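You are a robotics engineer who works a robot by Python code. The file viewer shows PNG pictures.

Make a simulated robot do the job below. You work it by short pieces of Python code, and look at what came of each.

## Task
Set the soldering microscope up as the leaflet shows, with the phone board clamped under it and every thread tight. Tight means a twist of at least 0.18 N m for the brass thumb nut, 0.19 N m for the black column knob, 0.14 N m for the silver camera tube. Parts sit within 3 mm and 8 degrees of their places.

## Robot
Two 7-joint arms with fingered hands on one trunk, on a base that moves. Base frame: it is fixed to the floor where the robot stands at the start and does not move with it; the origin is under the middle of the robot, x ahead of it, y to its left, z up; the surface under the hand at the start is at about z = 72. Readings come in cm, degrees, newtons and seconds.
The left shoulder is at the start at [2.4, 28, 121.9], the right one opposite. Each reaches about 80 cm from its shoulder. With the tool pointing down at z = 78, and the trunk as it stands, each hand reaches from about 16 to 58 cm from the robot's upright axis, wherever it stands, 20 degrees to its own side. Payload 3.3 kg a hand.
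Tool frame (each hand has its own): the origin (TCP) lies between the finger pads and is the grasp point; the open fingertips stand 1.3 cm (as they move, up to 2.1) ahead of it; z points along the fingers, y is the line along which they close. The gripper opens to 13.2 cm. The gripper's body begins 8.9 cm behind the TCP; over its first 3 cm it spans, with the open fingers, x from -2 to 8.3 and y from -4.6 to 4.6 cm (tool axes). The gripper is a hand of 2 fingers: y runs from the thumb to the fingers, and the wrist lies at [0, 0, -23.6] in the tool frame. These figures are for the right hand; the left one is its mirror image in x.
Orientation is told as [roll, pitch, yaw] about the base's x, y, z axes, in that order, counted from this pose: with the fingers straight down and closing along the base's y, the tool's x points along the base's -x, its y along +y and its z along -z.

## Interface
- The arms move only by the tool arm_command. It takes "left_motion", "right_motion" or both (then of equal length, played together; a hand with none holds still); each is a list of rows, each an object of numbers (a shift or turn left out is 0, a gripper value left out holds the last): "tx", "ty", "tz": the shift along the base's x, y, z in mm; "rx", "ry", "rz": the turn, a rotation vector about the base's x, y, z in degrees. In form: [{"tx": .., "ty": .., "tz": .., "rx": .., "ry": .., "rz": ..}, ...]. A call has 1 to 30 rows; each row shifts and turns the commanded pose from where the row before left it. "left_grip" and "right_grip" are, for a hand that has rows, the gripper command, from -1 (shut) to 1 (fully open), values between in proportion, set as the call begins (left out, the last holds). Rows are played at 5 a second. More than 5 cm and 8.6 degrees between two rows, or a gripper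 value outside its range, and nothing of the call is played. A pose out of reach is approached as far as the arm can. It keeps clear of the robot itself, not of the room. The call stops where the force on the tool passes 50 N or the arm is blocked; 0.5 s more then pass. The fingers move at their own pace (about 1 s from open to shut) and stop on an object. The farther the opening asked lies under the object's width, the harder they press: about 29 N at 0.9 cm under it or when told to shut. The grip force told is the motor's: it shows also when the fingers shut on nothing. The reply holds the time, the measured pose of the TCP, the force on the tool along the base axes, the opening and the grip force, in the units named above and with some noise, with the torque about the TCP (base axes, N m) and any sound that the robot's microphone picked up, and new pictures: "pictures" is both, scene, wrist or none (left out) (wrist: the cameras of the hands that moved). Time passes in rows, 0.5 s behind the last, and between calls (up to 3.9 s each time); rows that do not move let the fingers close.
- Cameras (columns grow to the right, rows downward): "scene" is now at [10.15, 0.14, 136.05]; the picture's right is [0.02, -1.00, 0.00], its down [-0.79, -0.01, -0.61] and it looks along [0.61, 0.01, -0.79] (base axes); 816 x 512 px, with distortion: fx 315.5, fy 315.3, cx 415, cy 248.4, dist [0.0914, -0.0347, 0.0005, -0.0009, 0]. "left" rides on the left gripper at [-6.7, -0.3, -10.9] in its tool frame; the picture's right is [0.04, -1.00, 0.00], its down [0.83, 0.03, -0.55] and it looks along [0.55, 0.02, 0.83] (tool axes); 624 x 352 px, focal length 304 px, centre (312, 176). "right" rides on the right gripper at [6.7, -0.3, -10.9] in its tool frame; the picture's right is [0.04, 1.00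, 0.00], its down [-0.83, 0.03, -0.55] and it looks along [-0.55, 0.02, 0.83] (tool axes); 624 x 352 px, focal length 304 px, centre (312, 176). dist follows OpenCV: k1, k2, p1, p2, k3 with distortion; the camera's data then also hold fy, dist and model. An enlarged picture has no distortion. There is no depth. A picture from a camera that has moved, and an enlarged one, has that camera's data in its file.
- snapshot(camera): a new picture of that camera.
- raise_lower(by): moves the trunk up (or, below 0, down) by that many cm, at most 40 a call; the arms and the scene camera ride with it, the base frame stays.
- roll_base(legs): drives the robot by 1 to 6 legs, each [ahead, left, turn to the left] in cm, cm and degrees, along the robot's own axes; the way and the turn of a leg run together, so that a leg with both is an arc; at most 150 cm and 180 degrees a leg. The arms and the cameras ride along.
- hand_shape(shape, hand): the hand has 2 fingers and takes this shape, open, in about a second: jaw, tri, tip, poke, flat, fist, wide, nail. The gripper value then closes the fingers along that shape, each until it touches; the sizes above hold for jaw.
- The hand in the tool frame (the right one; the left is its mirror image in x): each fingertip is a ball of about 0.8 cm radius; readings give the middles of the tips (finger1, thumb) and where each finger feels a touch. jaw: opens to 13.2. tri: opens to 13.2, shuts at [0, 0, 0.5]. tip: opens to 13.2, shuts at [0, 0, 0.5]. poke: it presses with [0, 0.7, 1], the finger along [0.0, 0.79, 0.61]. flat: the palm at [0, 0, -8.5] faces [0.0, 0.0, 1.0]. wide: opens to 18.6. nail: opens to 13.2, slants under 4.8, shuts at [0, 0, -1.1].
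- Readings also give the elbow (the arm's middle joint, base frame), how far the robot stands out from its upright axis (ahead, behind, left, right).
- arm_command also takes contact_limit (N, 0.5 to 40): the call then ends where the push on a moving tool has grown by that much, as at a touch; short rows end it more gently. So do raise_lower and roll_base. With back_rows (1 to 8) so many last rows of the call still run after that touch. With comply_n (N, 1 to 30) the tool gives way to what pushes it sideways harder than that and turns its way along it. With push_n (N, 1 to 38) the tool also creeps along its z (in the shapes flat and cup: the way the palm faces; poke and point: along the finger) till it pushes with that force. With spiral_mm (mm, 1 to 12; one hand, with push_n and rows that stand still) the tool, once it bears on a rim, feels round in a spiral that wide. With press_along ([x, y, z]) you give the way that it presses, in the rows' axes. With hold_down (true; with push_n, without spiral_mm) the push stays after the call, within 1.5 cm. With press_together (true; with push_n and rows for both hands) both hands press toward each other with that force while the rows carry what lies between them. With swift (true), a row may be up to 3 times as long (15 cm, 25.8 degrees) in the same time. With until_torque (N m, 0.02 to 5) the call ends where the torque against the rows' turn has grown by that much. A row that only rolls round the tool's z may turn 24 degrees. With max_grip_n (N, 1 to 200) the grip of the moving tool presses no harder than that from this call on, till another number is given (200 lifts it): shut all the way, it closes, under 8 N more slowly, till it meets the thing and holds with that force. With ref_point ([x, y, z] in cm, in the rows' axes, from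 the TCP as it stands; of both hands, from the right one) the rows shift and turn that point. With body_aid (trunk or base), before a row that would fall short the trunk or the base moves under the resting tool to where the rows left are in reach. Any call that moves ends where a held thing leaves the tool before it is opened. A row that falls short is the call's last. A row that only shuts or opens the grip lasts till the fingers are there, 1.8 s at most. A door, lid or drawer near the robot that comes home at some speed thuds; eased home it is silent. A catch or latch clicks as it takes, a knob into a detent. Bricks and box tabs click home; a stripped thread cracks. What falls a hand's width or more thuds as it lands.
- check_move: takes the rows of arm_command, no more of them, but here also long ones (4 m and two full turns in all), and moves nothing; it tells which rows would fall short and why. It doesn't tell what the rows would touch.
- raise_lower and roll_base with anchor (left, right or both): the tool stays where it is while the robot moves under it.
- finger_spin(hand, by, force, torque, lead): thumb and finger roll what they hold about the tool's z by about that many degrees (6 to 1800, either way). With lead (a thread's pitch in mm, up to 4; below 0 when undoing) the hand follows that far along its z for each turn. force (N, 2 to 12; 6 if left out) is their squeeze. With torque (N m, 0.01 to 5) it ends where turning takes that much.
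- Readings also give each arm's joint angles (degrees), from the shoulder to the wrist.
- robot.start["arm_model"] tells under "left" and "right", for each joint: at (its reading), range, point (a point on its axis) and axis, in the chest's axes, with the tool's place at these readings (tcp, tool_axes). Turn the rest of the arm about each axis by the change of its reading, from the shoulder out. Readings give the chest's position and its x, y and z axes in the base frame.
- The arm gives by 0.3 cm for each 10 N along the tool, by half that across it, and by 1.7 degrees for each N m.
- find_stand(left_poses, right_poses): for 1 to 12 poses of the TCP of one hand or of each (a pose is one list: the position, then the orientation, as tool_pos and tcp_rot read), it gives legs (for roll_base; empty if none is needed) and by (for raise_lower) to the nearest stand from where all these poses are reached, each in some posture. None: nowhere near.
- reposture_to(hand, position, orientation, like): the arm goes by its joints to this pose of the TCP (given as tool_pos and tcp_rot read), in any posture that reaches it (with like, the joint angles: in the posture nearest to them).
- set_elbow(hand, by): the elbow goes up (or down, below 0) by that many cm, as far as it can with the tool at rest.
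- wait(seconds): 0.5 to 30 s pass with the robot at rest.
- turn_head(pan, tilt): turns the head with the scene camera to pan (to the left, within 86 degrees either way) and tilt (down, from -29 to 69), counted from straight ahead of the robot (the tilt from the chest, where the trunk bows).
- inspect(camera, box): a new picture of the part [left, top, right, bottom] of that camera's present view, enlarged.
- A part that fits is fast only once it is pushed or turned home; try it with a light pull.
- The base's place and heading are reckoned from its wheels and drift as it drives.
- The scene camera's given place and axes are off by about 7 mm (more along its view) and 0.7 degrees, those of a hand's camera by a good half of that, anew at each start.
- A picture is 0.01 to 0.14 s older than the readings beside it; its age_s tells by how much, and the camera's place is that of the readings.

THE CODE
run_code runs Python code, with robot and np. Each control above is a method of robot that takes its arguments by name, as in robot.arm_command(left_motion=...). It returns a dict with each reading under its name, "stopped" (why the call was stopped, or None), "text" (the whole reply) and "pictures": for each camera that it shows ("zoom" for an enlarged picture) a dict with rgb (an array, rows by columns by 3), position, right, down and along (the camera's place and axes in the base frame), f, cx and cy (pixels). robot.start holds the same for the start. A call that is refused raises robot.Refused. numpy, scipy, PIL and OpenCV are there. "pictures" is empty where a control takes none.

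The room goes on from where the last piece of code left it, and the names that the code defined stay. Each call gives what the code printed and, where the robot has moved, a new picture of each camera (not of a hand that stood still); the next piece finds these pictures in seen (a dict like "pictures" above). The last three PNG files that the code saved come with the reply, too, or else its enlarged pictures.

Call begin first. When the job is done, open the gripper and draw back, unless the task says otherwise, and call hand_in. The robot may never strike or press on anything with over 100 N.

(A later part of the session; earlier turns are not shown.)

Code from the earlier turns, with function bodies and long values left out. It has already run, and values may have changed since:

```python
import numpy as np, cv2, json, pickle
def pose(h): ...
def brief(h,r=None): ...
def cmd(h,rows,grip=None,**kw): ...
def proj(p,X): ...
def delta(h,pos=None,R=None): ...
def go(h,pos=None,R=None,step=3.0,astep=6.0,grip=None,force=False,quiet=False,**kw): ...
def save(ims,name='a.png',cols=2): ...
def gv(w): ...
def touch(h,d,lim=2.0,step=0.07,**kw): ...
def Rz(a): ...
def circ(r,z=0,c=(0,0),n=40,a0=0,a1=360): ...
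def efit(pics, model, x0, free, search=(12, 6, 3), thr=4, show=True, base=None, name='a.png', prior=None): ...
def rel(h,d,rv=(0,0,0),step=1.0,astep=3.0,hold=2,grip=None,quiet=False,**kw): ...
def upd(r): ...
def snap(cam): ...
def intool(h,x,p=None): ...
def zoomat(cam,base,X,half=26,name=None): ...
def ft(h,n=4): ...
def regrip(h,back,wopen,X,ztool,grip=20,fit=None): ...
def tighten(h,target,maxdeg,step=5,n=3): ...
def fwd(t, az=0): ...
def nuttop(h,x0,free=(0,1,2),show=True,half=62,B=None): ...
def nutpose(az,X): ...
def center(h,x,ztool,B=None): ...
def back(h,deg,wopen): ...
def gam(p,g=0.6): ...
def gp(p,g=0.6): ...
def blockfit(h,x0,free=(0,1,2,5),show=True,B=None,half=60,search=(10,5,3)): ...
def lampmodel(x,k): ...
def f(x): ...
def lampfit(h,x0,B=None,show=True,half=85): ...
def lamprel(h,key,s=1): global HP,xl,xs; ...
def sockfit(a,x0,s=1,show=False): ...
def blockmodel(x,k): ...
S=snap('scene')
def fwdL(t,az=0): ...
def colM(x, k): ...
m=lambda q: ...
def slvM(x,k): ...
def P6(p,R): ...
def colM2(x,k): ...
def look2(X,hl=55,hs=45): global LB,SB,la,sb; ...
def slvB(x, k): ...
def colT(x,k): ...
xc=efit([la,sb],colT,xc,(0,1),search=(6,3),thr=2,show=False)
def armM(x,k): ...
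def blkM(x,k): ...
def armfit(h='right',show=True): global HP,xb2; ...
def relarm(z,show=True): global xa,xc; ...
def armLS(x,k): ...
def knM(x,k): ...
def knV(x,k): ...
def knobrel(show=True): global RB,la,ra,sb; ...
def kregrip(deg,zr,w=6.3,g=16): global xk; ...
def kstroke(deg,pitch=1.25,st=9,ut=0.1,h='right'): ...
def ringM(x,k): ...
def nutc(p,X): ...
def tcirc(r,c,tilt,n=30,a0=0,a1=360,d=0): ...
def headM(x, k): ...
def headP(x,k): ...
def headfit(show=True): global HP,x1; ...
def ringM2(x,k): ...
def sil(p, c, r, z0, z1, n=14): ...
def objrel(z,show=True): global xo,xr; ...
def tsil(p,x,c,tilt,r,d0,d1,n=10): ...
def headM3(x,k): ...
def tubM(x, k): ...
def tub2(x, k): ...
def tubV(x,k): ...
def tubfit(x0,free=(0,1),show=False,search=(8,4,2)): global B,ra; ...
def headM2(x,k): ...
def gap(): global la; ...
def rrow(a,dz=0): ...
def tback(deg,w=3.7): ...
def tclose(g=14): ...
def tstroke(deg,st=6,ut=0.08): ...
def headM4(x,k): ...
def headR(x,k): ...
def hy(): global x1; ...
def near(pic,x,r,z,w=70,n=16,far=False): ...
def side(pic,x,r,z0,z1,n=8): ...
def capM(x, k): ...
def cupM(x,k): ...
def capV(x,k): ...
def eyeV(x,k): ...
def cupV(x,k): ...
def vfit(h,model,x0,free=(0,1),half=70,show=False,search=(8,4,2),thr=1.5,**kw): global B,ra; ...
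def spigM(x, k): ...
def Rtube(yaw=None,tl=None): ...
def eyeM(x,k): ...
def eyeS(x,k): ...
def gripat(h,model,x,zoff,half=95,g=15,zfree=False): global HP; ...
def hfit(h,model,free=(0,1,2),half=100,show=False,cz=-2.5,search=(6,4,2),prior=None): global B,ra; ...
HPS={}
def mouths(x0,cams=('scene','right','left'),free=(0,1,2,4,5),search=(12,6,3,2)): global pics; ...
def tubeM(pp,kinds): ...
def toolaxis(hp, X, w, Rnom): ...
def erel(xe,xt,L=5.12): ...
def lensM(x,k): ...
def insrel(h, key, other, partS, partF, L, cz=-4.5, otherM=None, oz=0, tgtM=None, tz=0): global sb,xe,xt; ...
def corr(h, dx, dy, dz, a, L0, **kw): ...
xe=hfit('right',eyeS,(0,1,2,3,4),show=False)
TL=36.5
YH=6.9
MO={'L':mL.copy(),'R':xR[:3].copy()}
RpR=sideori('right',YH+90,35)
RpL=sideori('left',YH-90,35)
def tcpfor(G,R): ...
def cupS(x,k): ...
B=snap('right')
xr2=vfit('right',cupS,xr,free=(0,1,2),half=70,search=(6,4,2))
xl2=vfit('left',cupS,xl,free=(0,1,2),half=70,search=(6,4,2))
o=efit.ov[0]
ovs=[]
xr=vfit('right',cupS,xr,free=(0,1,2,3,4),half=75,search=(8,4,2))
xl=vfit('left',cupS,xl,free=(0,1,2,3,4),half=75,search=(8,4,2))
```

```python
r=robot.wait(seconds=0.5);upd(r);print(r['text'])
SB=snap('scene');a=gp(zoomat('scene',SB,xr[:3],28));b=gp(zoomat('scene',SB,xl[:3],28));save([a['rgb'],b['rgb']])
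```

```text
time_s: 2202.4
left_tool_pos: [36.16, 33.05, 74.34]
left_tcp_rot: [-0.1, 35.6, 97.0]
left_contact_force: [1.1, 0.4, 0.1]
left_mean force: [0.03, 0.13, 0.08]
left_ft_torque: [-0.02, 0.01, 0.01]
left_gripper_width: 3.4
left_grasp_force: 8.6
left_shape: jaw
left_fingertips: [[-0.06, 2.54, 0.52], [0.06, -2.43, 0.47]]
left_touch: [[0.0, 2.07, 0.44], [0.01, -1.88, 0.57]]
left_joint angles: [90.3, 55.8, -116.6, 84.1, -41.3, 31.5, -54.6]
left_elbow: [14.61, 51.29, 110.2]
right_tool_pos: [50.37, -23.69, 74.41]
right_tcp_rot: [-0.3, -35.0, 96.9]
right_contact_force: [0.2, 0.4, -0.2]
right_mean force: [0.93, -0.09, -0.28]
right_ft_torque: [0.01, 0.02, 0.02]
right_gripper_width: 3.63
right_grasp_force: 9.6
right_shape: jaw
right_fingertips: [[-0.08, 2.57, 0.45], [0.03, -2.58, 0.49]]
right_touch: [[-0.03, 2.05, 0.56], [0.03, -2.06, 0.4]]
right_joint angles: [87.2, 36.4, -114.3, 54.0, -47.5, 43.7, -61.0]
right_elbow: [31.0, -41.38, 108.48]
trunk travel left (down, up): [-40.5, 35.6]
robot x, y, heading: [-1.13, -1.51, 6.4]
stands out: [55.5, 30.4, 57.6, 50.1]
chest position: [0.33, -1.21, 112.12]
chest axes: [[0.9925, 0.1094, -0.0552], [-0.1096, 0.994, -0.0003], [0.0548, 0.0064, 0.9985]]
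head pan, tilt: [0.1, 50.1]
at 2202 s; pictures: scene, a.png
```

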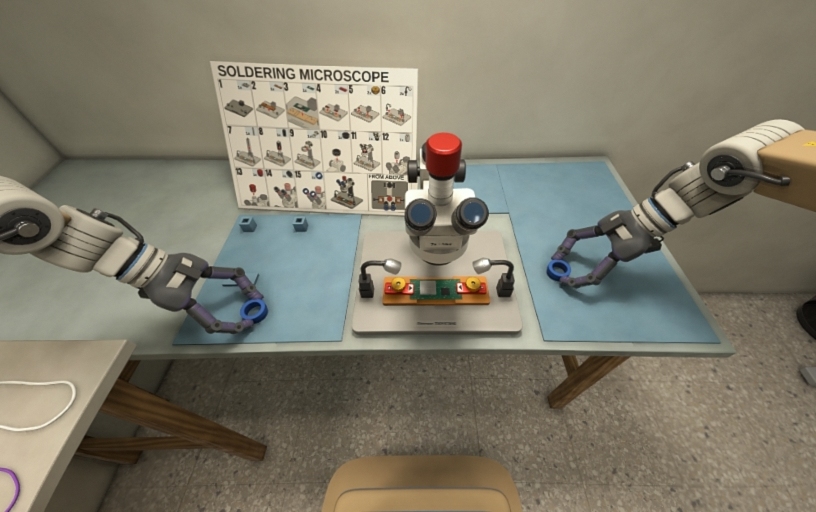

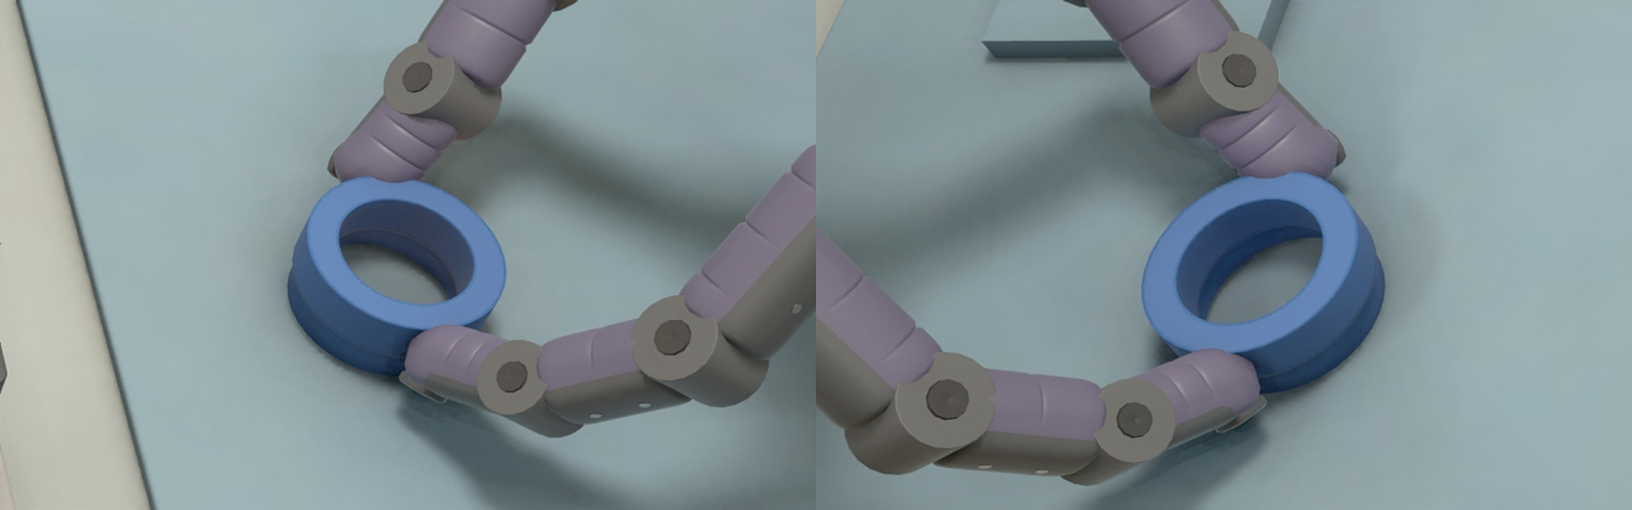

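```python
for h in('right','left'):
    rel(h,[0,0,1.0],step=0.25,quiet=True);rel(h,[0,0,5.0],step=1.0)
ovs=[]
for h in('right','left'):
    hfit(h,cupS,(0,1,2,3,4),half=75,cz=-1.0);ovs.append(efit.ov[0])
save(ovs)
```

```text
right pos [50.5, -23.86, 80.36] rot [-0.3, -35.0, 96.9] F [-0.5, -0.5, 0.0] T [0.0, 0.01, 0.03] w 3.63 g 8.6 stop: None
left pos [36.1, 33.25, 80.43] rot [-0.1, 35.6, 97.0] F [-0.6, -0.8, -0.1] T [0.0, -0.01, 0.01] w 3.4 g 8.8 stop: None
efit [ 50.22 -23.2   80.54   0.42   0.13  -0.1 ] n 113 med 0.69 inl 0.77
 in tool [-0.43  0.04  0.11] axis [-0.57 -0.   -0.82]
efit [36.   32.94 80.67 -0.1   0.04 -0.01] n 109 med 0.49 inl 0.81
 in tool [0.46 0.16 0.05] axis [ 0.58 -0.   -0.81]
at 2208 s; pictures: scene, right, left, a.png
```

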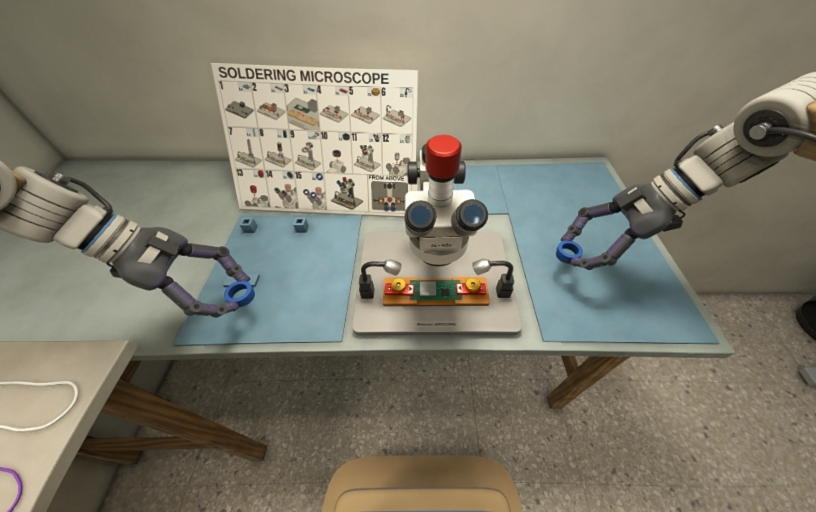

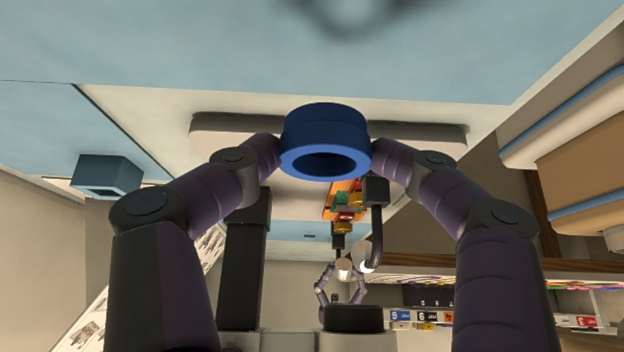

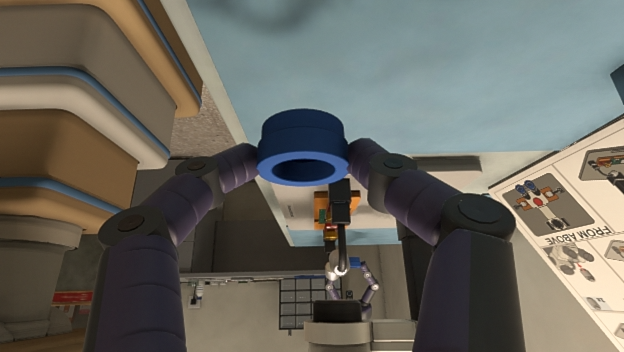

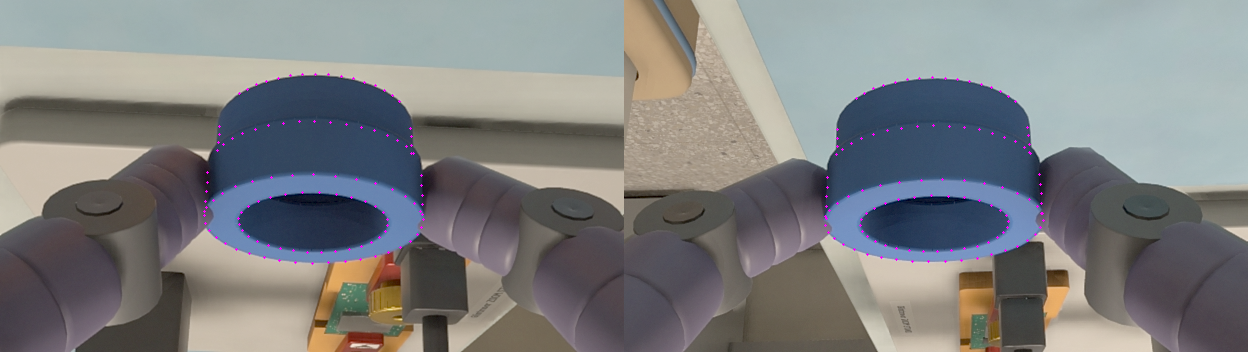

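```python
r=upd(robot.raise_lower(by=18));brief('right');brief('left')
Rt_=Rtube();W=Rt_[:,2]
RiR=Rt_@Rz(-YH)@RpR;RiL=Rt_@Rz(-YH)@RpL
HC=2.05
XR=np.array(MO['R'])+(2.92+HC+1.6)*W;XL=np.array(MO['L'])+(2.92+HC+1.6)*W
PR,RR_=toolaxis(HPS['right'],XR,W,RiR);PL,RL_=toolaxis(HPS['left'],XL,W,RiL)
print(PR,PL)
out=Rt_[:,1]
go('right',PR-12*out,RR_,step=1.5,astep=3.5,contact_limit=5)
```

```text
right pos [50.34, -23.87, 98.24] rot [-0.2, -35.0, 96.9] F [-0.3, 0.3, 0.1] T [0.02, 0.02, 0.02] w 3.63 g 9.1 stop: None
left pos [36.18, 33.14, 98.3] rot [0.0, 35.6, 97.0] F [-0.4, 0.2, 0.5] T [0.02, -0.02, 0.01] w 3.4 g 9.0 stop: None
[ 34.16  -3.8  104.35] [ 33.51   2.79 104.36]
right pos [35.56, -15.74, 104.52] rot [-42.1, -27.1, 119.2] F [-0.3, 0.3, -0.7] T [-0.01, 0.03, 0.03] w 3.63 g 8.9 stop: None
at 2219 s; pictures: scene, right, left
```

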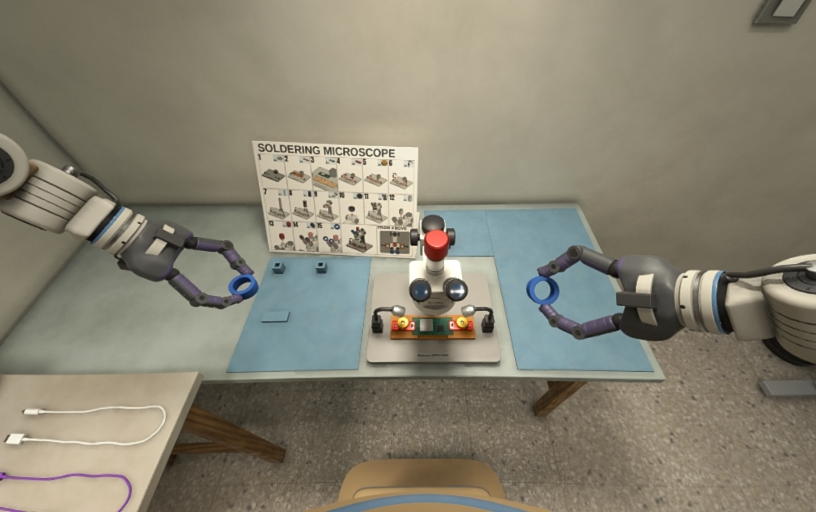

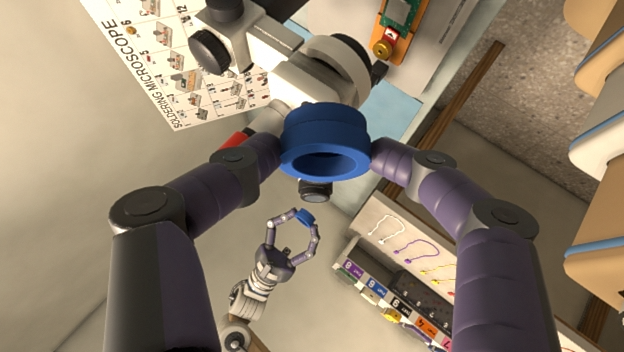

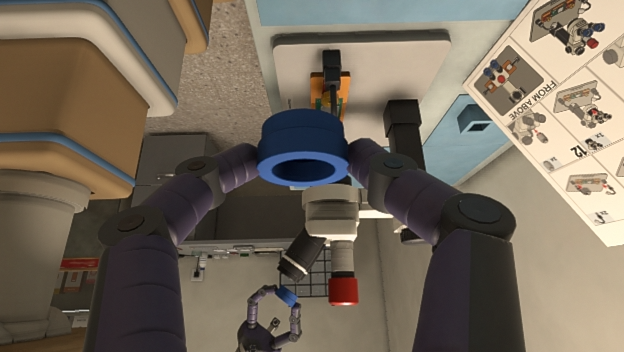

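```python
go('right',PR,RR_,step=0.8,contact_limit=2.5)
B=snap('right');ra=gp(zoomat('right',B,np.array(MO['R'])+4*W,100));SB=snap('scene');sb=gp(zoomat('scene',SB,(MO['L']+MO['R'])/2+3*W,30));save([ra['rgb']],'a.png');save([sb['rgb']],'b.png')
```

```text
right pos [34.04, -3.75, 104.44] rot [-42.6, -26.9, 119.4] F [-0.1, 0.3, 0.7] T [-0.02, 0.0, 0.01] w 3.63 g 8.9 stop: None
at 2225 s; pictures: scene, right, a.png, b.png
```

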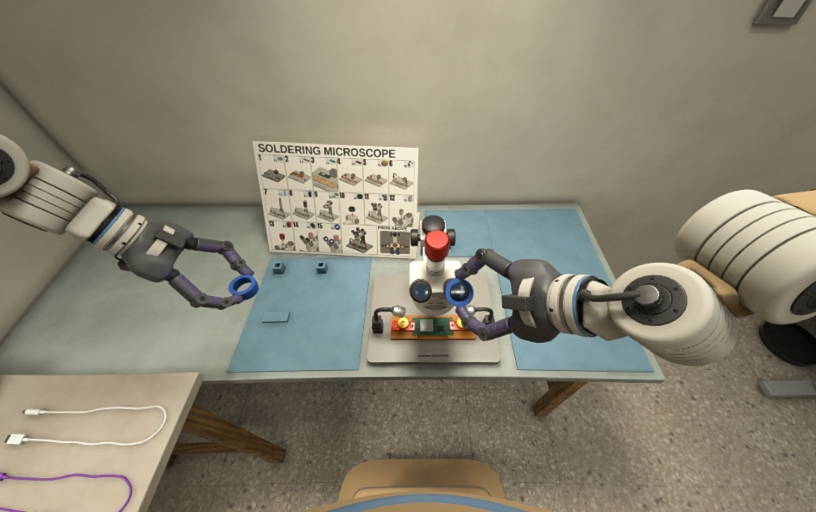

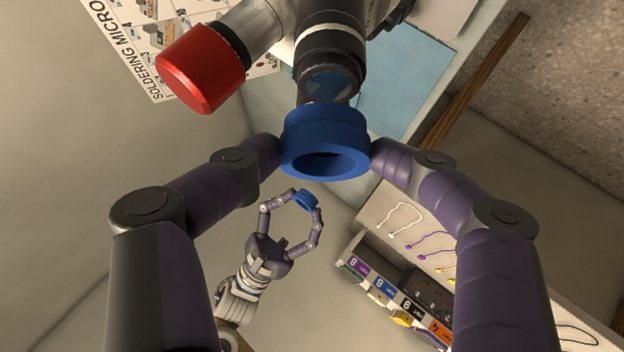

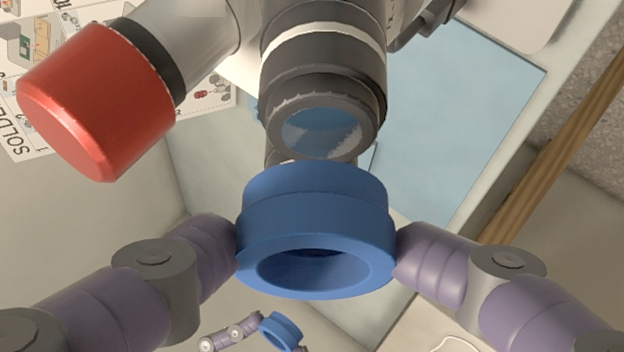

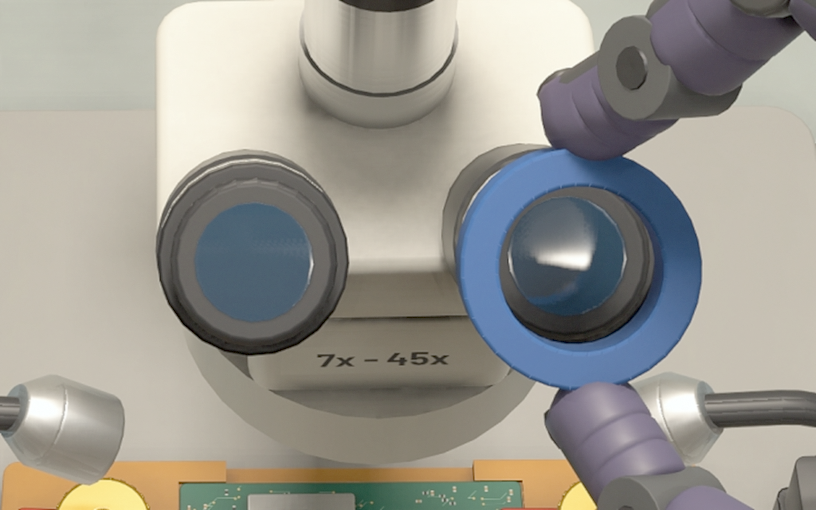

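```python
def eyeS2(x,k):
    p=ra
    return np.vstack([circ(1.09,0,n=24),near(p,x,1.8,-2.15),near(p,x,1.8,-1.87),near(p,x,1.8,-2.92),side(p,x,1.8,-2.7,-1.0)])
def eyeS3(x,k):
    p=ra
    return np.vstack([near(p,x,1.8,-2.15),near(p,x,1.8,-1.87),near(p,x,1.8,-2.92),side(p,x,1.8,-2.7,-1.0)])
def lensO(x,k): return circ(1.09,0,n=30)
def cuprel(h,key,other,em=eyeS2,otherlens=True):
    global xc,xe,sb,SB
    xc=hfit(h,cupS,(0,1,2,3,4),show=None,half=100,cz=-2.5,prior={3:0.6});o=efit.ov[0]
    xe=efit([ra],em,[*(np.array(MO[key])+2.92*W),0,-TL,YH],(0,1,2),search=(8,5,3,2),thr=1.5,show=None,prior={1:0.02});o=np.maximum(o,efit.ov[0])
    d,a=erel(xc,xe,HC)
    SB=snap('scene');sb=gp(zoomat('scene',SB,(MO['L']+MO['R'])/2+3*W,30));Rt=Rtube()
    L0=np.array(MO[key])+2.92*W
    xo=efit([sb],lensO,[*L0,0,-TL,YH],(0,1),search=(20,12,6,3,2),thr=1.5,show=None);o2=efit.ov[0]
    x2=efit([sb],lensO,[*(np.array(MO[other])+2.92*W),0,-TL,YH],(0,1),search=(20,12,6,3,2),thr=1.5,show=None);o2=np.maximum(o2,efit.ov[0])
    print('lens own',xo[:3]-L0,'other',x2[:3]-(np.array(MO[other])+2.92*W))
    x0=np.r_[xo[:3]+Rt@(d+HC*a),0,-TL,YH]
    xs=efit([sb],cupV,x0,(0,1),search=(20,10,5,2),thr=1.5,show=None);o2=np.maximum(o2,efit.ov[0])
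    ds=Rt.T@(xs[:3]-xo[:3])-HC*a;print('scene: tip',ds)
    save([o],'a.png');save([o2],'b.png');return d,a,ds
d,a,ds=cuprel('right','R','L')
```

```text
in tool [-0.36  0.02  0.01] axis [-0.58 -0.   -0.82]
tip in tube frame [0.14 0.15 1.99] axis err deg [-0.52  0.69]
lens own [-0.05  0.08  0.  ] other [-0.37  0.1   0.  ]
scene: tip [0.15 0.24 1.98]
at 2225 s; pictures: a.png, b.png
```

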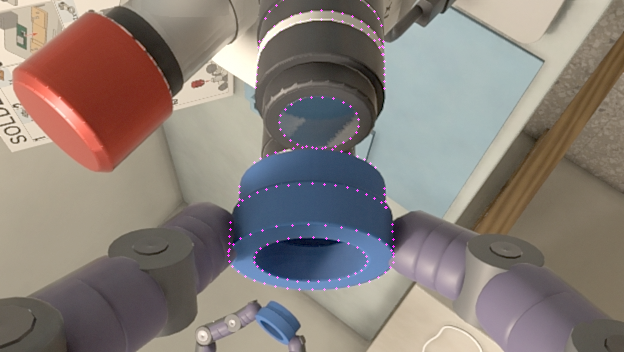

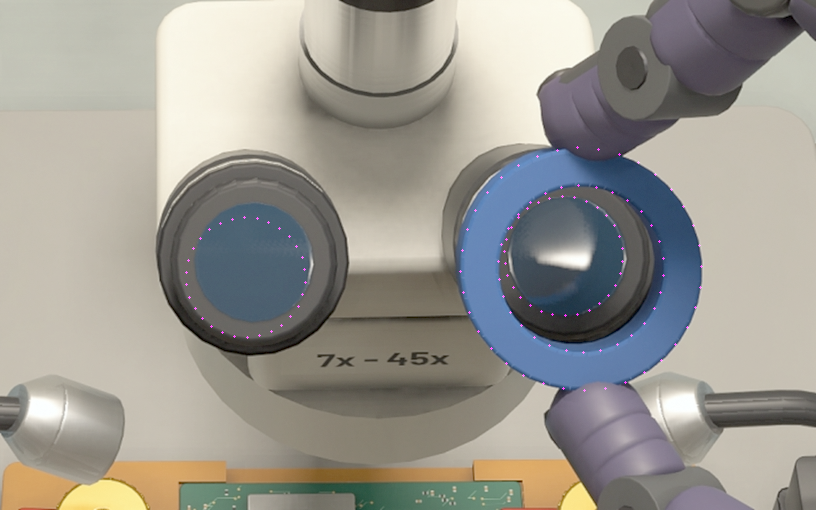

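```python
corr('right',-0.14,-0.19,-1.3,a*0.7,1.5)
def lensO(x,k): return circ(1.07,0,n=30)
d,a,ds=cuprel('right','R','L',em=eyeS3)
```

```text
right pos [34.85, -3.72, 103.23] rot [-42.2, -27.4, 119.9] F [0.1, 0.3, -0.8] T [0.02, 0.01, -0.01] w 3.63 g 8.5 stop: None
 in tool [-0.39  0.03  0.06] axis [-0.58 -0.   -0.82]
tip in tube frame [-0.09  0.09  0.61] axis err deg [-0.03 -0.14]
lens own [-0.32  0.25  0.  ] other [-0.04  0.02  0.  ]
scene: tip [ 0.1  -0.04  0.46]
at 2227 s; pictures: scene, right, a.png, b.png
```

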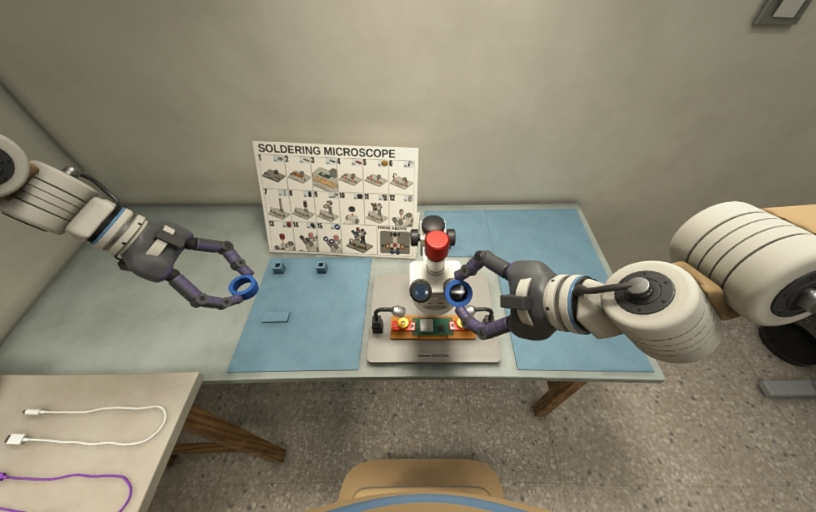

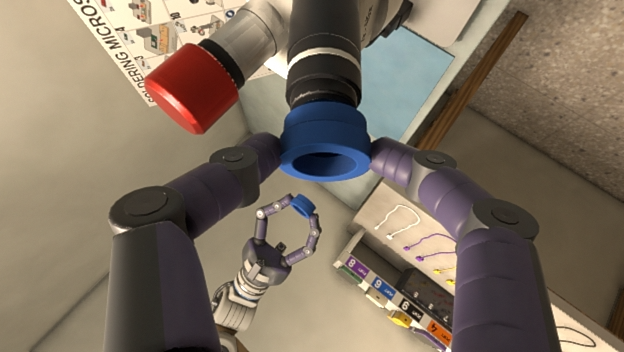

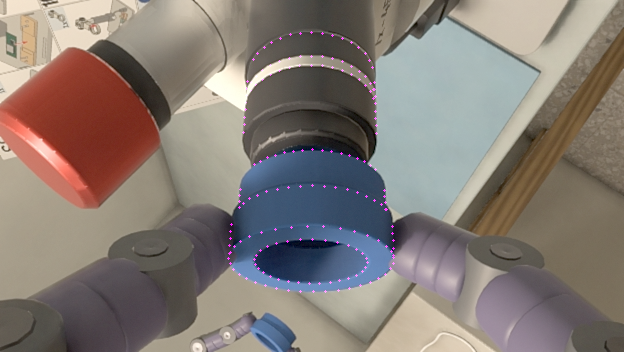

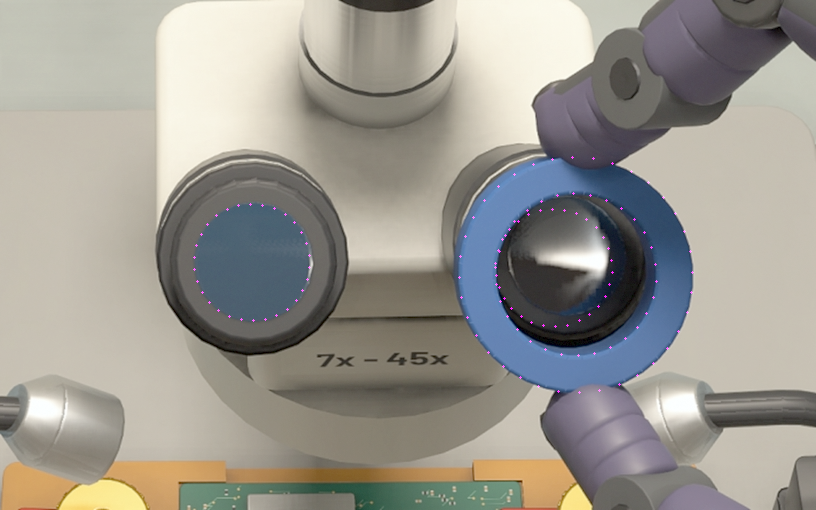

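```python
LS={'R':np.array(MO['R'])+2.92*W+[-0.05,0.05,0],'L':np.array(MO['L'])+2.92*W+[-0.04,0.02,0]}
def cuprel2(h,key,em=eyeS3):
    global xc,xe,sb,SB
    xc=hfit(h,cupS,(0,1,2,3,4),show=None,half=100,cz=-2.5,prior={3:0.6});o=efit.ov[0]
    xe=efit([ra],em,[*(np.array(MO[key])+2.92*W),0,-TL,YH],(0,1,2),search=(8,5,3,2),thr=1.5,show=None,prior={1:0.02});o=np.maximum(o,efit.ov[0])
    d,a=erel(xc,xe,HC)
    SB=snap('scene');sb=gp(zoomat('scene',SB,(MO['L']+MO['R'])/2+3*W,30));Rt=Rtube()
    other='L' if key=='R' else 'R'
    x2=efit([sb],lensO,[*LS[other],0,-TL,YH],(0,1),search=(8,5,3,2),thr=1.5,show=None);o2=efit.ov[0];print('other lens shift',x2[:3]-LS[other])
    own=LS[key]
    xs=efit([sb],cupV,np.r_[own+Rt@(d+HC*a),0,-TL,YH],(0,1),search=(20,10,5,2),thr=1.5,show=None);o2=np.maximum(o2,efit.ov[0])
    for u,v in proj(sb,circ(1.07)[:,:3]@Rt.T+own): cv2.circle(o2,(int(round(u)),int(round(v))),1,(0,255,0),-1)
    ds=Rt.T@(xs[:3]-own)-HC*a;print('scene: tip',ds)
    save([o],'a.png');save([o2],'b.png');return d,a,ds
corr('right',0.09,-0.13,-0.25,a*0.0+[0,0,1],1.5)
d,a,ds=cuprel2('right','R')
```

```text
right pos [35.08, -3.87, 103.04] rot [-42.2, -27.4, 119.8] F [-0.9, -0.1, -0.5] T [0.01, 0.01, -0.01] w 3.63 g 9.0 stop: None
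 in tool [-0.37  0.02  0.03] axis [-0.58 -0.   -0.82]
tip in tube frame [0.07 0.02 0.04] axis err deg [0.03 0.06]
other lens shift [ 0.01 -0.01  0.  ]
scene: tip [0.05 0.03 0.05]
at 2228 s; pictures: scene, a.png, b.png
```

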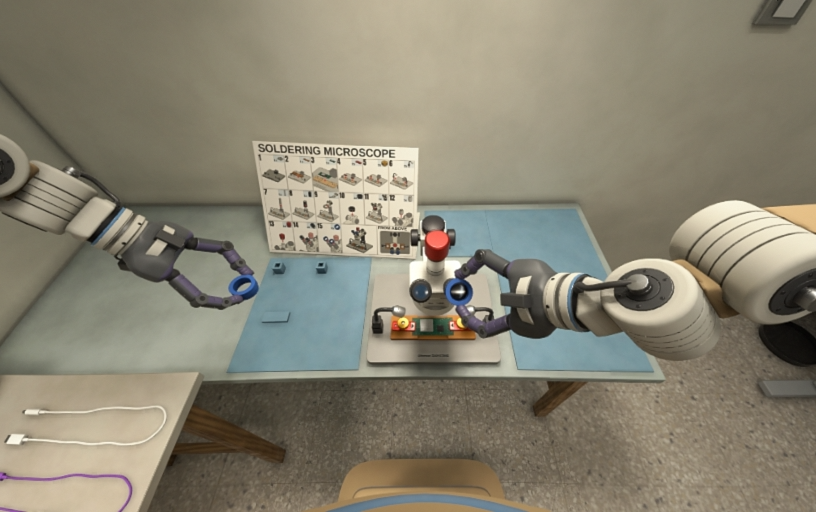

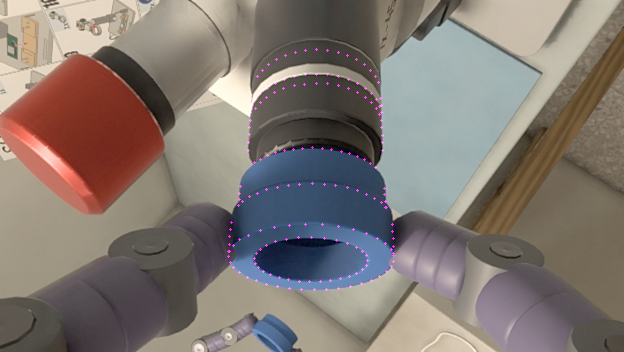

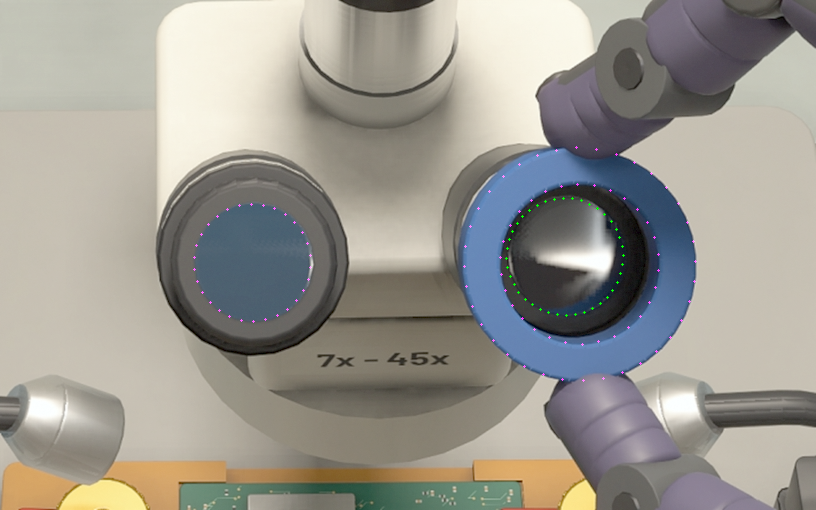

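```python
corr('right',-0.05,-0.04,0,np.array([0,0,1.]),1.5)
P_a=pose('right')[0].copy()
r=touch('right',-1.6*W,lim=3,step=0.06);print('moved',Rtube().T@(pose('right')[0]-P_a),r.get('sound'))
r=upd(robot.wait(seconds=1));print(Rtube().T@np.array(r['right_mean force']))
B=snap('right');ra=gp(zoomat('right',B,np.array(MO['R'])+3*W,80));save([ra['rgb']],'a.png')
```

```text
right pos [35.07, -3.9, 103.09] rot [-42.2, -27.4, 119.8] F [0.8, 0.2, -0.2] T [-0.02, 0.03, 0.03] w 3.63 g 8.5 stop: None
right pos [35.67, -3.94, 102.25] rot [-42.2, -27.4, 119.7] F [0.2, 1.1, 1.7] T [0.06, -0.04, 0.01] w 3.63 g 8.4 stop: stopped in row 22 (right hand): the force on the tool changed by as much as was asked; the commanded pose now lies on the row's line, as far along as the tool got
moved [-0.02 -0.11 -1.03] None
[1.43 0.62 1.96]
at 2235 s; pictures: scene, right, a.png
```

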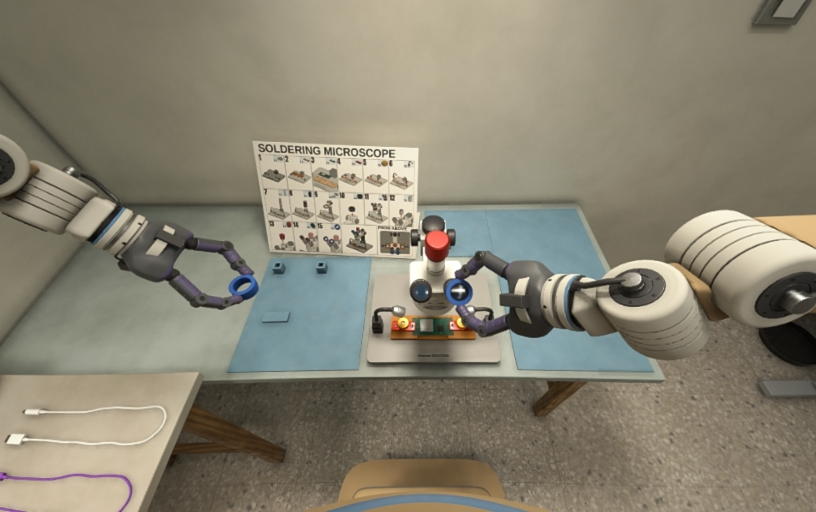

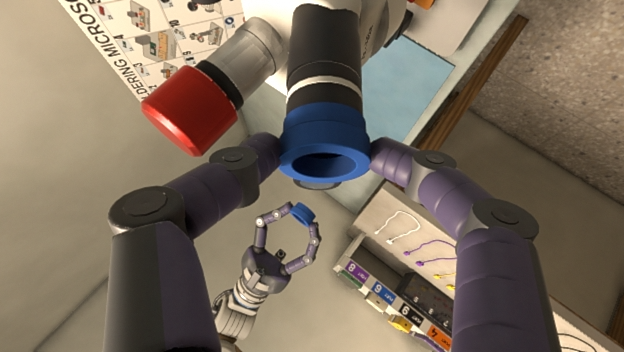

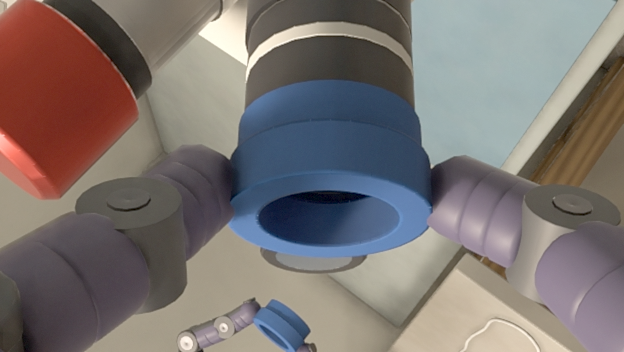

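```python
P_b=pose('right')[0].copy()
r=cmd('right',[{'tx':0}]*10,push_n=4,press_along=list(-W));brief('right');print(r['text'].split('\n')[0:3], [l for l in r['text'].split('\n') if 'sound' in l or 'heard' in l]);print('moved',Rtube().T@(pose('right')[0]-P_b))
r=upd(robot.wait(seconds=1));print(Rtube().T@np.array(r['right_mean force']))
d,a,ds=cuprel2('right','R')
```

```text
right pos [35.74, -3.88, 102.19] rot [-42.2, -27.5, 119.7] F [-0.8, -0.2, 4.1] T [0.02, 0.01, 0.0] w 3.63 g 9.1 stop: None
['time_s: 2236.9', 'left_tool_pos: [36.14, 33.28, 98.29]', 'left_tcp_rot: [-0.1, 35.6, 97.0]'] []
moved [ 0.03  0.05 -0.09]
[1.34 0.45 3.85]
 in tool [-0.42 -0.   -0.02] axis [-0.57 -0.   -0.82]
tip in tube frame [ 0.01 -0.03 -1.07] axis err deg [-0.   -0.52]
other lens shift [-0.06 -0.07  0.  ]
scene: tip [-0.07 -0.1  -1.01]
at 2238 s; pictures: scene, a.png, b.png
```

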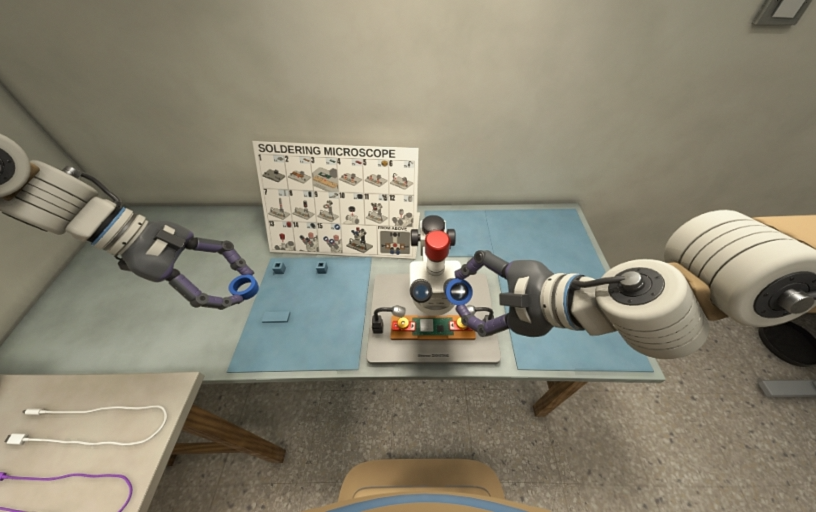

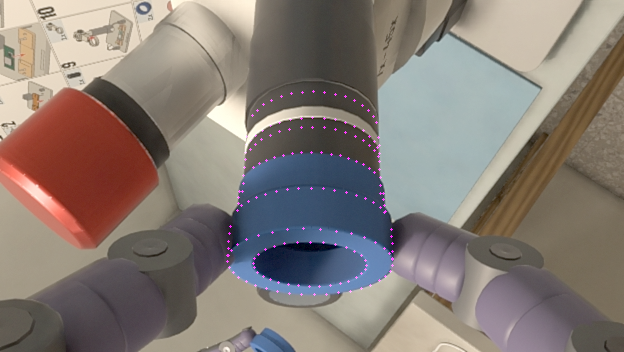

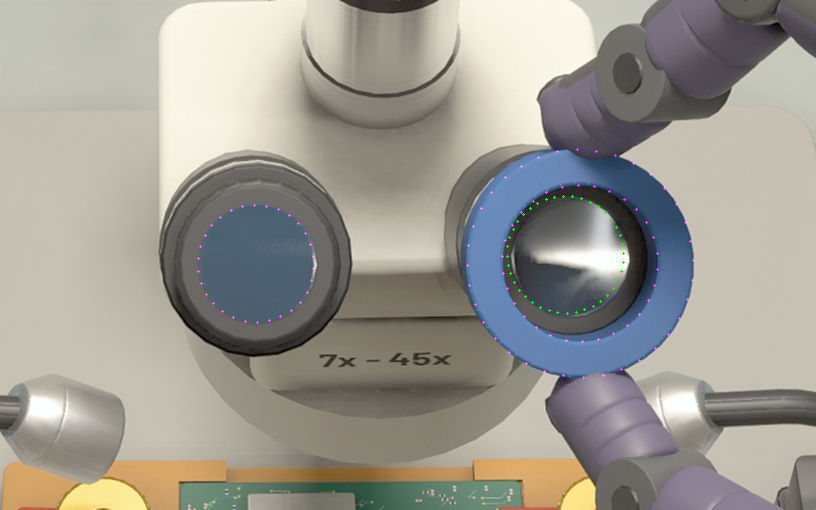

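```python
rel('right',0.08*W-0.05*Rtube()[:,0]*-1,quiet=True)
r=upd(robot.wait(seconds=0.6));print(Rtube().T@np.array(r['right_mean force']))
cmd('right',[{'tx':0}]*5,grip=gv(5.4));brief('right')
P0,R0=pose('right');rel('right',-6*R0[:,2],step=0.6,contact_limit=2.5)
B=snap('right');ra=gp(zoomat('right',B,np.array(MO['R'])+3*W,50));save([ra['rgb']],'a.png')
```

```text
[1.26 0.69 2.79]
right pos [35.76, -3.9, 102.16] rot [-42.1, -27.3, 119.7] F [0.2, -0.8, 0.5] T [0.03, 0.01, 0.0] w 5.39 g 0.0 stop: None
  ! right hand out of reach, approached as far as the arm can: row 10 (row 10: joint 4 at its end (1 is at the shoulder); short by 0.3 cm and 0.0 degrees)
right pos [33.71, -7.21, 105.48] rot [-42.2, -27.3, 119.6] F [0.0, 0.4, 0.9] T [-0.01, 0.03, -0.02] w 5.39 g 0.0 stop: None
at 2244 s; pictures: scene, right, a.png
```

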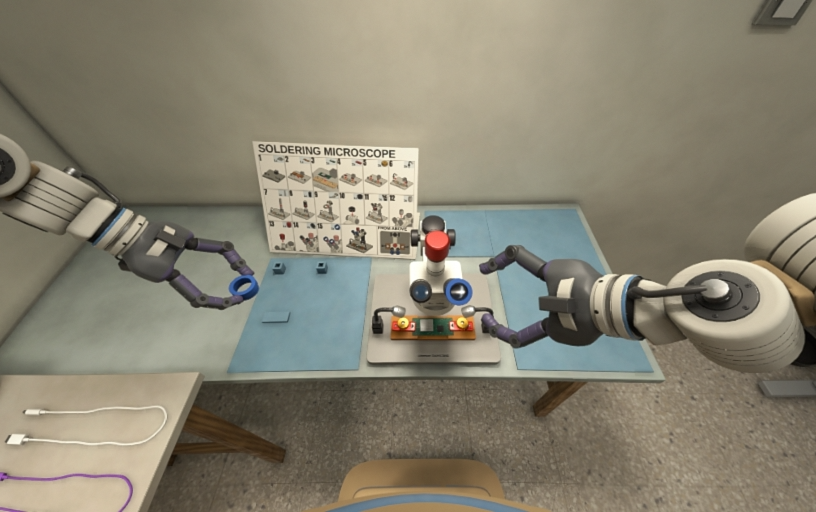

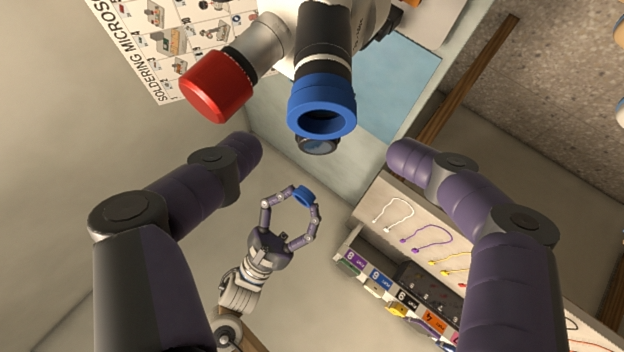

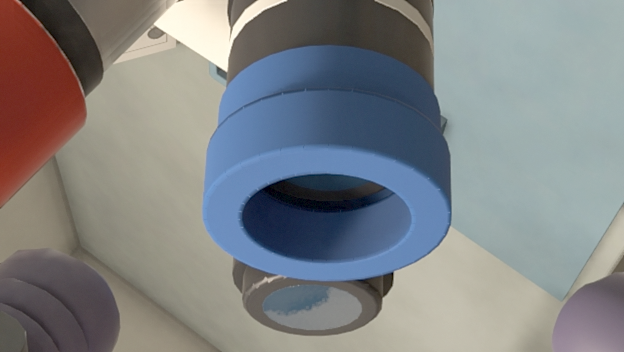

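```python
Rt_=Rtube();out=Rt_[:,1]
P0,R0=pose('right');go('right',P0-7*out-1*W,R0,step=1.2,contact_limit=3)
S=np.array(MO['R'])+2.1*W
go('right',S-10*out-5.1*W,R0,step=1.2,contact_limit=3)
B=snap('right');ra=gp(zoomat('right',B,S,40));save([ra['rgb']],'a.png')
PL,RL_=toolaxis(HPS['left'],XL,W,RiL)
go('left',PL+12*out,RL_,step=1.5,astep=3.5,contact_limit=5)
```

```text
CHECK: right hand would fall short: row 1, 2, 3, 5 (row 1: joint 4 at its end (1 is at the shoulder); short by 0.3 cm and 5.0 degrees; another posture of the arm reaches the last pose; with body_aid the robot looks for a place from which the rows are in reach)
right fingertips at the last pose, as now bent (base frame): [[35.0, -10.5, 104.2], [35.0, -17.5, 104.2]]
Traceback (most recent call last):
  File "code298", line 2, in <module>
    P0,R0=pose('right');go('right',P0-7*out-1*W,R0,step=1.2,contact_limit=3)
                        ~~^^^^^^^^^^^^^^^^^^^^^^^^^^^^^^^^^^^^^^^^^^^^^^^^^^
  File "code9", line 8, in go
    print('CHECK:',c['text']);raise RuntimeError('out of reach')
                              ^^^^^^^^^^^^^^^^^^^^^^^^^^^^^^^^^^
RuntimeError: out of reach
at 2244 s; pictures: scene
```

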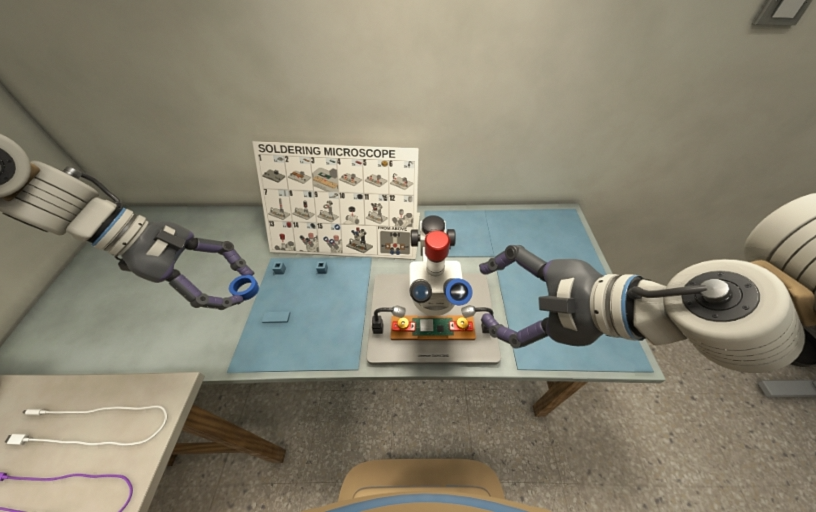

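```python
P0,R0=pose('right');S=np.array(MO['R'])+2.1*W
rel('right',-0.8*W,step=0.4,contact_limit=3)
go('right',P0-7*out-3.5*W,R0,step=1.0,contact_limit=3)
go('right',S-10*out-5.1*W,R0,step=1.2,contact_limit=3)
B=snap('right');ra=gp(zoomat('right',B,S,40));save([ra['rgb']],'a.png')
PL,RL_=toolaxis(HPS['left'],XL,W,RiL)
go('left',PL+12*out,RL_,step=1.5,astep=3.5,contact_limit=5)
```

```text
right pos [34.02, -7.21, 104.87] rot [-42.2, -27.4, 119.7] F [-1.4, 0.1, -0.8] T [0.0, -0.01, 0.01] w 5.39 g 0.0 stop: None
right pos [36.76, -13.75, 102.74] rot [-0.2, -0.2, -0.2] F [0.4, -0.1, -0.1] T [0.0, -0.02, -0.02] w 5.39 g 0.1 stop: None
right pos [40.68, -12.5, 96.84] rot [-0.2, 0.2, 0.4] F [0.3, 0.5, 0.3] T [-0.02, 0.02, 0.03] w 5.39 g 0.0 stop: None
left pos [32.07, 14.49, 104.68] rot [-35.9, 29.8, 87.0] F [0.2, -0.1, -0.7] T [-0.02, -0.01, -0.02] w 3.48 g 8.9 stop: None
at 2262 s; pictures: scene, right, left, a.png
```

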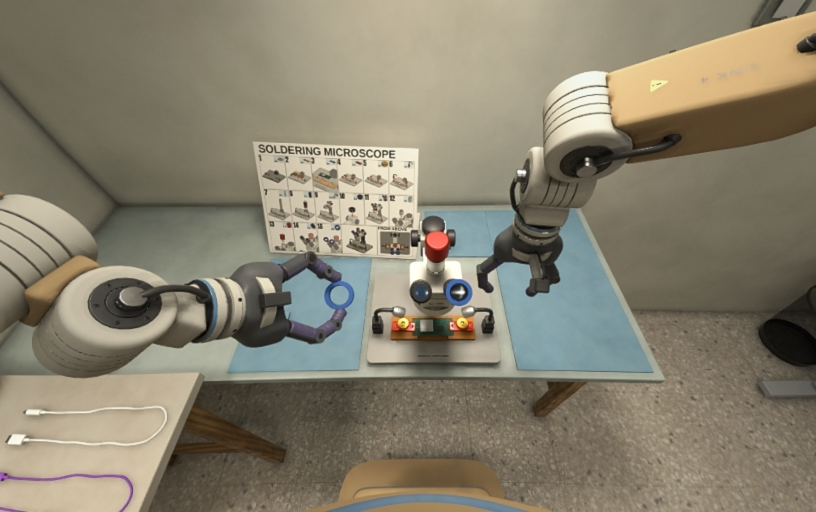

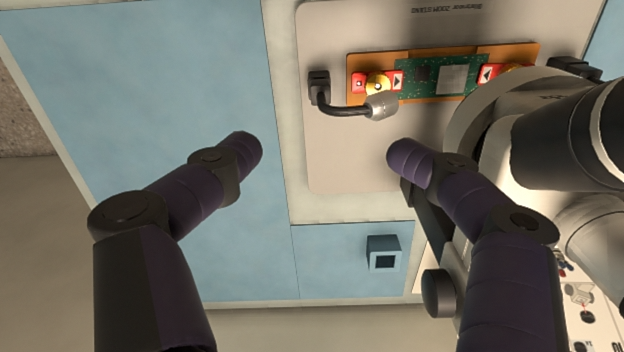

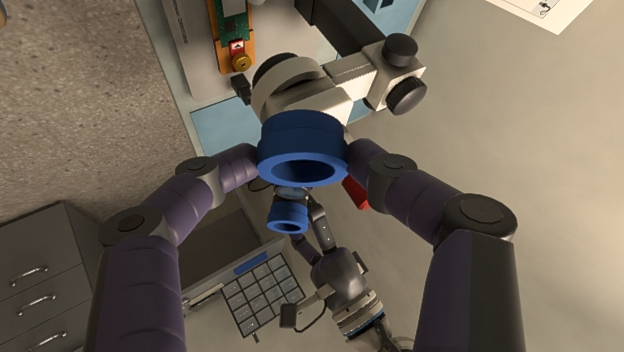

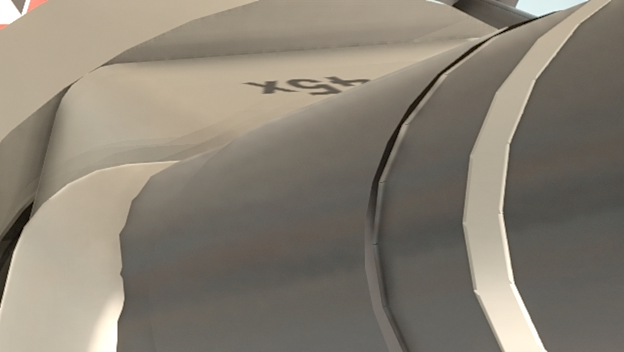

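```python
print(R0)
import types
used=set()
for n,f in list(globals().items()):
    if isinstance(f,types.FunctionType) and f.__globals__ is globals():
        for v in ('R0','P0','S','out','P_a','P_b','HC','LS','XR','XL','PR','PL','xc','W','d','a','p','o'):
            if v in f.__code__.co_names: used.add((v,n))
print(sorted(used))
```

```text
[[-0.98  0.18 -0.1 ]
 [ 0.18  0.98  0.01]
 [ 0.1  -0.01 -1.  ]]
[('HC', 'cuprel'), ('HC', 'cuprel2'), ('LS', 'cuprel2'), ('R0', 'R2rpy'), ('R0', 'rpy2R'), ('W', 'corr'), ('W', 'cuprel'), ('W', 'cuprel2'), ('W', 'insrel'), ('a', 'blockfit'), ('a', 'center'), ('a', 'clampfit'), ('a', 'clamprel'), ('a', 'holderend'), ('a', 'holderfit'), ('a', 'lampfit'), ('a', 'lamprel'), ('a', 'nutfit'), ('a', 'nuttop'), ('a', 'pcbfit'), ('a', 'pcbrel'), ('xc', 'clamprel'), ('xc', 'cuprel'), ('xc', 'cuprel2'), ('xc', 'relarm')]
at 2262 s; pictures: none, as the robot has not moved
```

```python
R0=np.diag([-1.,1,-1])
print(pose('left')[1].round(3), snap('left')['tool'][1].round(3));print(RL_.round(3), PL+12*out)
SB=snap('scene');sb=gp(zoomat('scene',SB,(MO['L']+MO['R'])/2+3*W,30))
x2=efit([sb],lensO,[*LS['L'],0,-TL,YH],(0,1),search=(8,5,3,2),thr=1.5,show=None);o2=efit.ov[0];print('left lens shift',x2[:3]-LS['L'])
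xs=efit([sb],cupV,[*(LS['R']+1.28*W),0,-TL,YH],(0,1),search=(12,8,5,2),thr=1.5,show=None);print('right cup',Rtube().T@(xs[:3]-LS['R']));save([np.maximum(o2,efit.ov[0])],'a.png')
hfit('left',cupS,(0,1,2,3,4),half=75,cz=-1.0,show=None);save([efit.ov[0]],'b.png');print(delta('left',PL+12*out,RL_))
```

```text
[[-0.04 -0.82  0.56]
 [-0.87 -0.25 -0.43]
 [ 0.5  -0.51 -0.7 ]] [[-0.05 -0.82  0.56]
 [-0.87 -0.25 -0.43]
 [ 0.5  -0.51 -0.7 ]]
[[-0.24 -0.8   0.55]
 [-0.85 -0.1  -0.52]
 [ 0.47 -0.6  -0.65]] [ 32.07  14.7  104.36]
left lens shift [ 0.   -0.02  0.  ]
right cup [ 0.02 -0.05  1.27]
 in tool [0.48 0.19 0.01] axis [ 0.58  0.01 -0.81]
(array([ 0.  ,  0.21, -0.32]), array([ 1.08, -5.91, -9.98]))
at 2262 s; pictures: a.png, b.png
```

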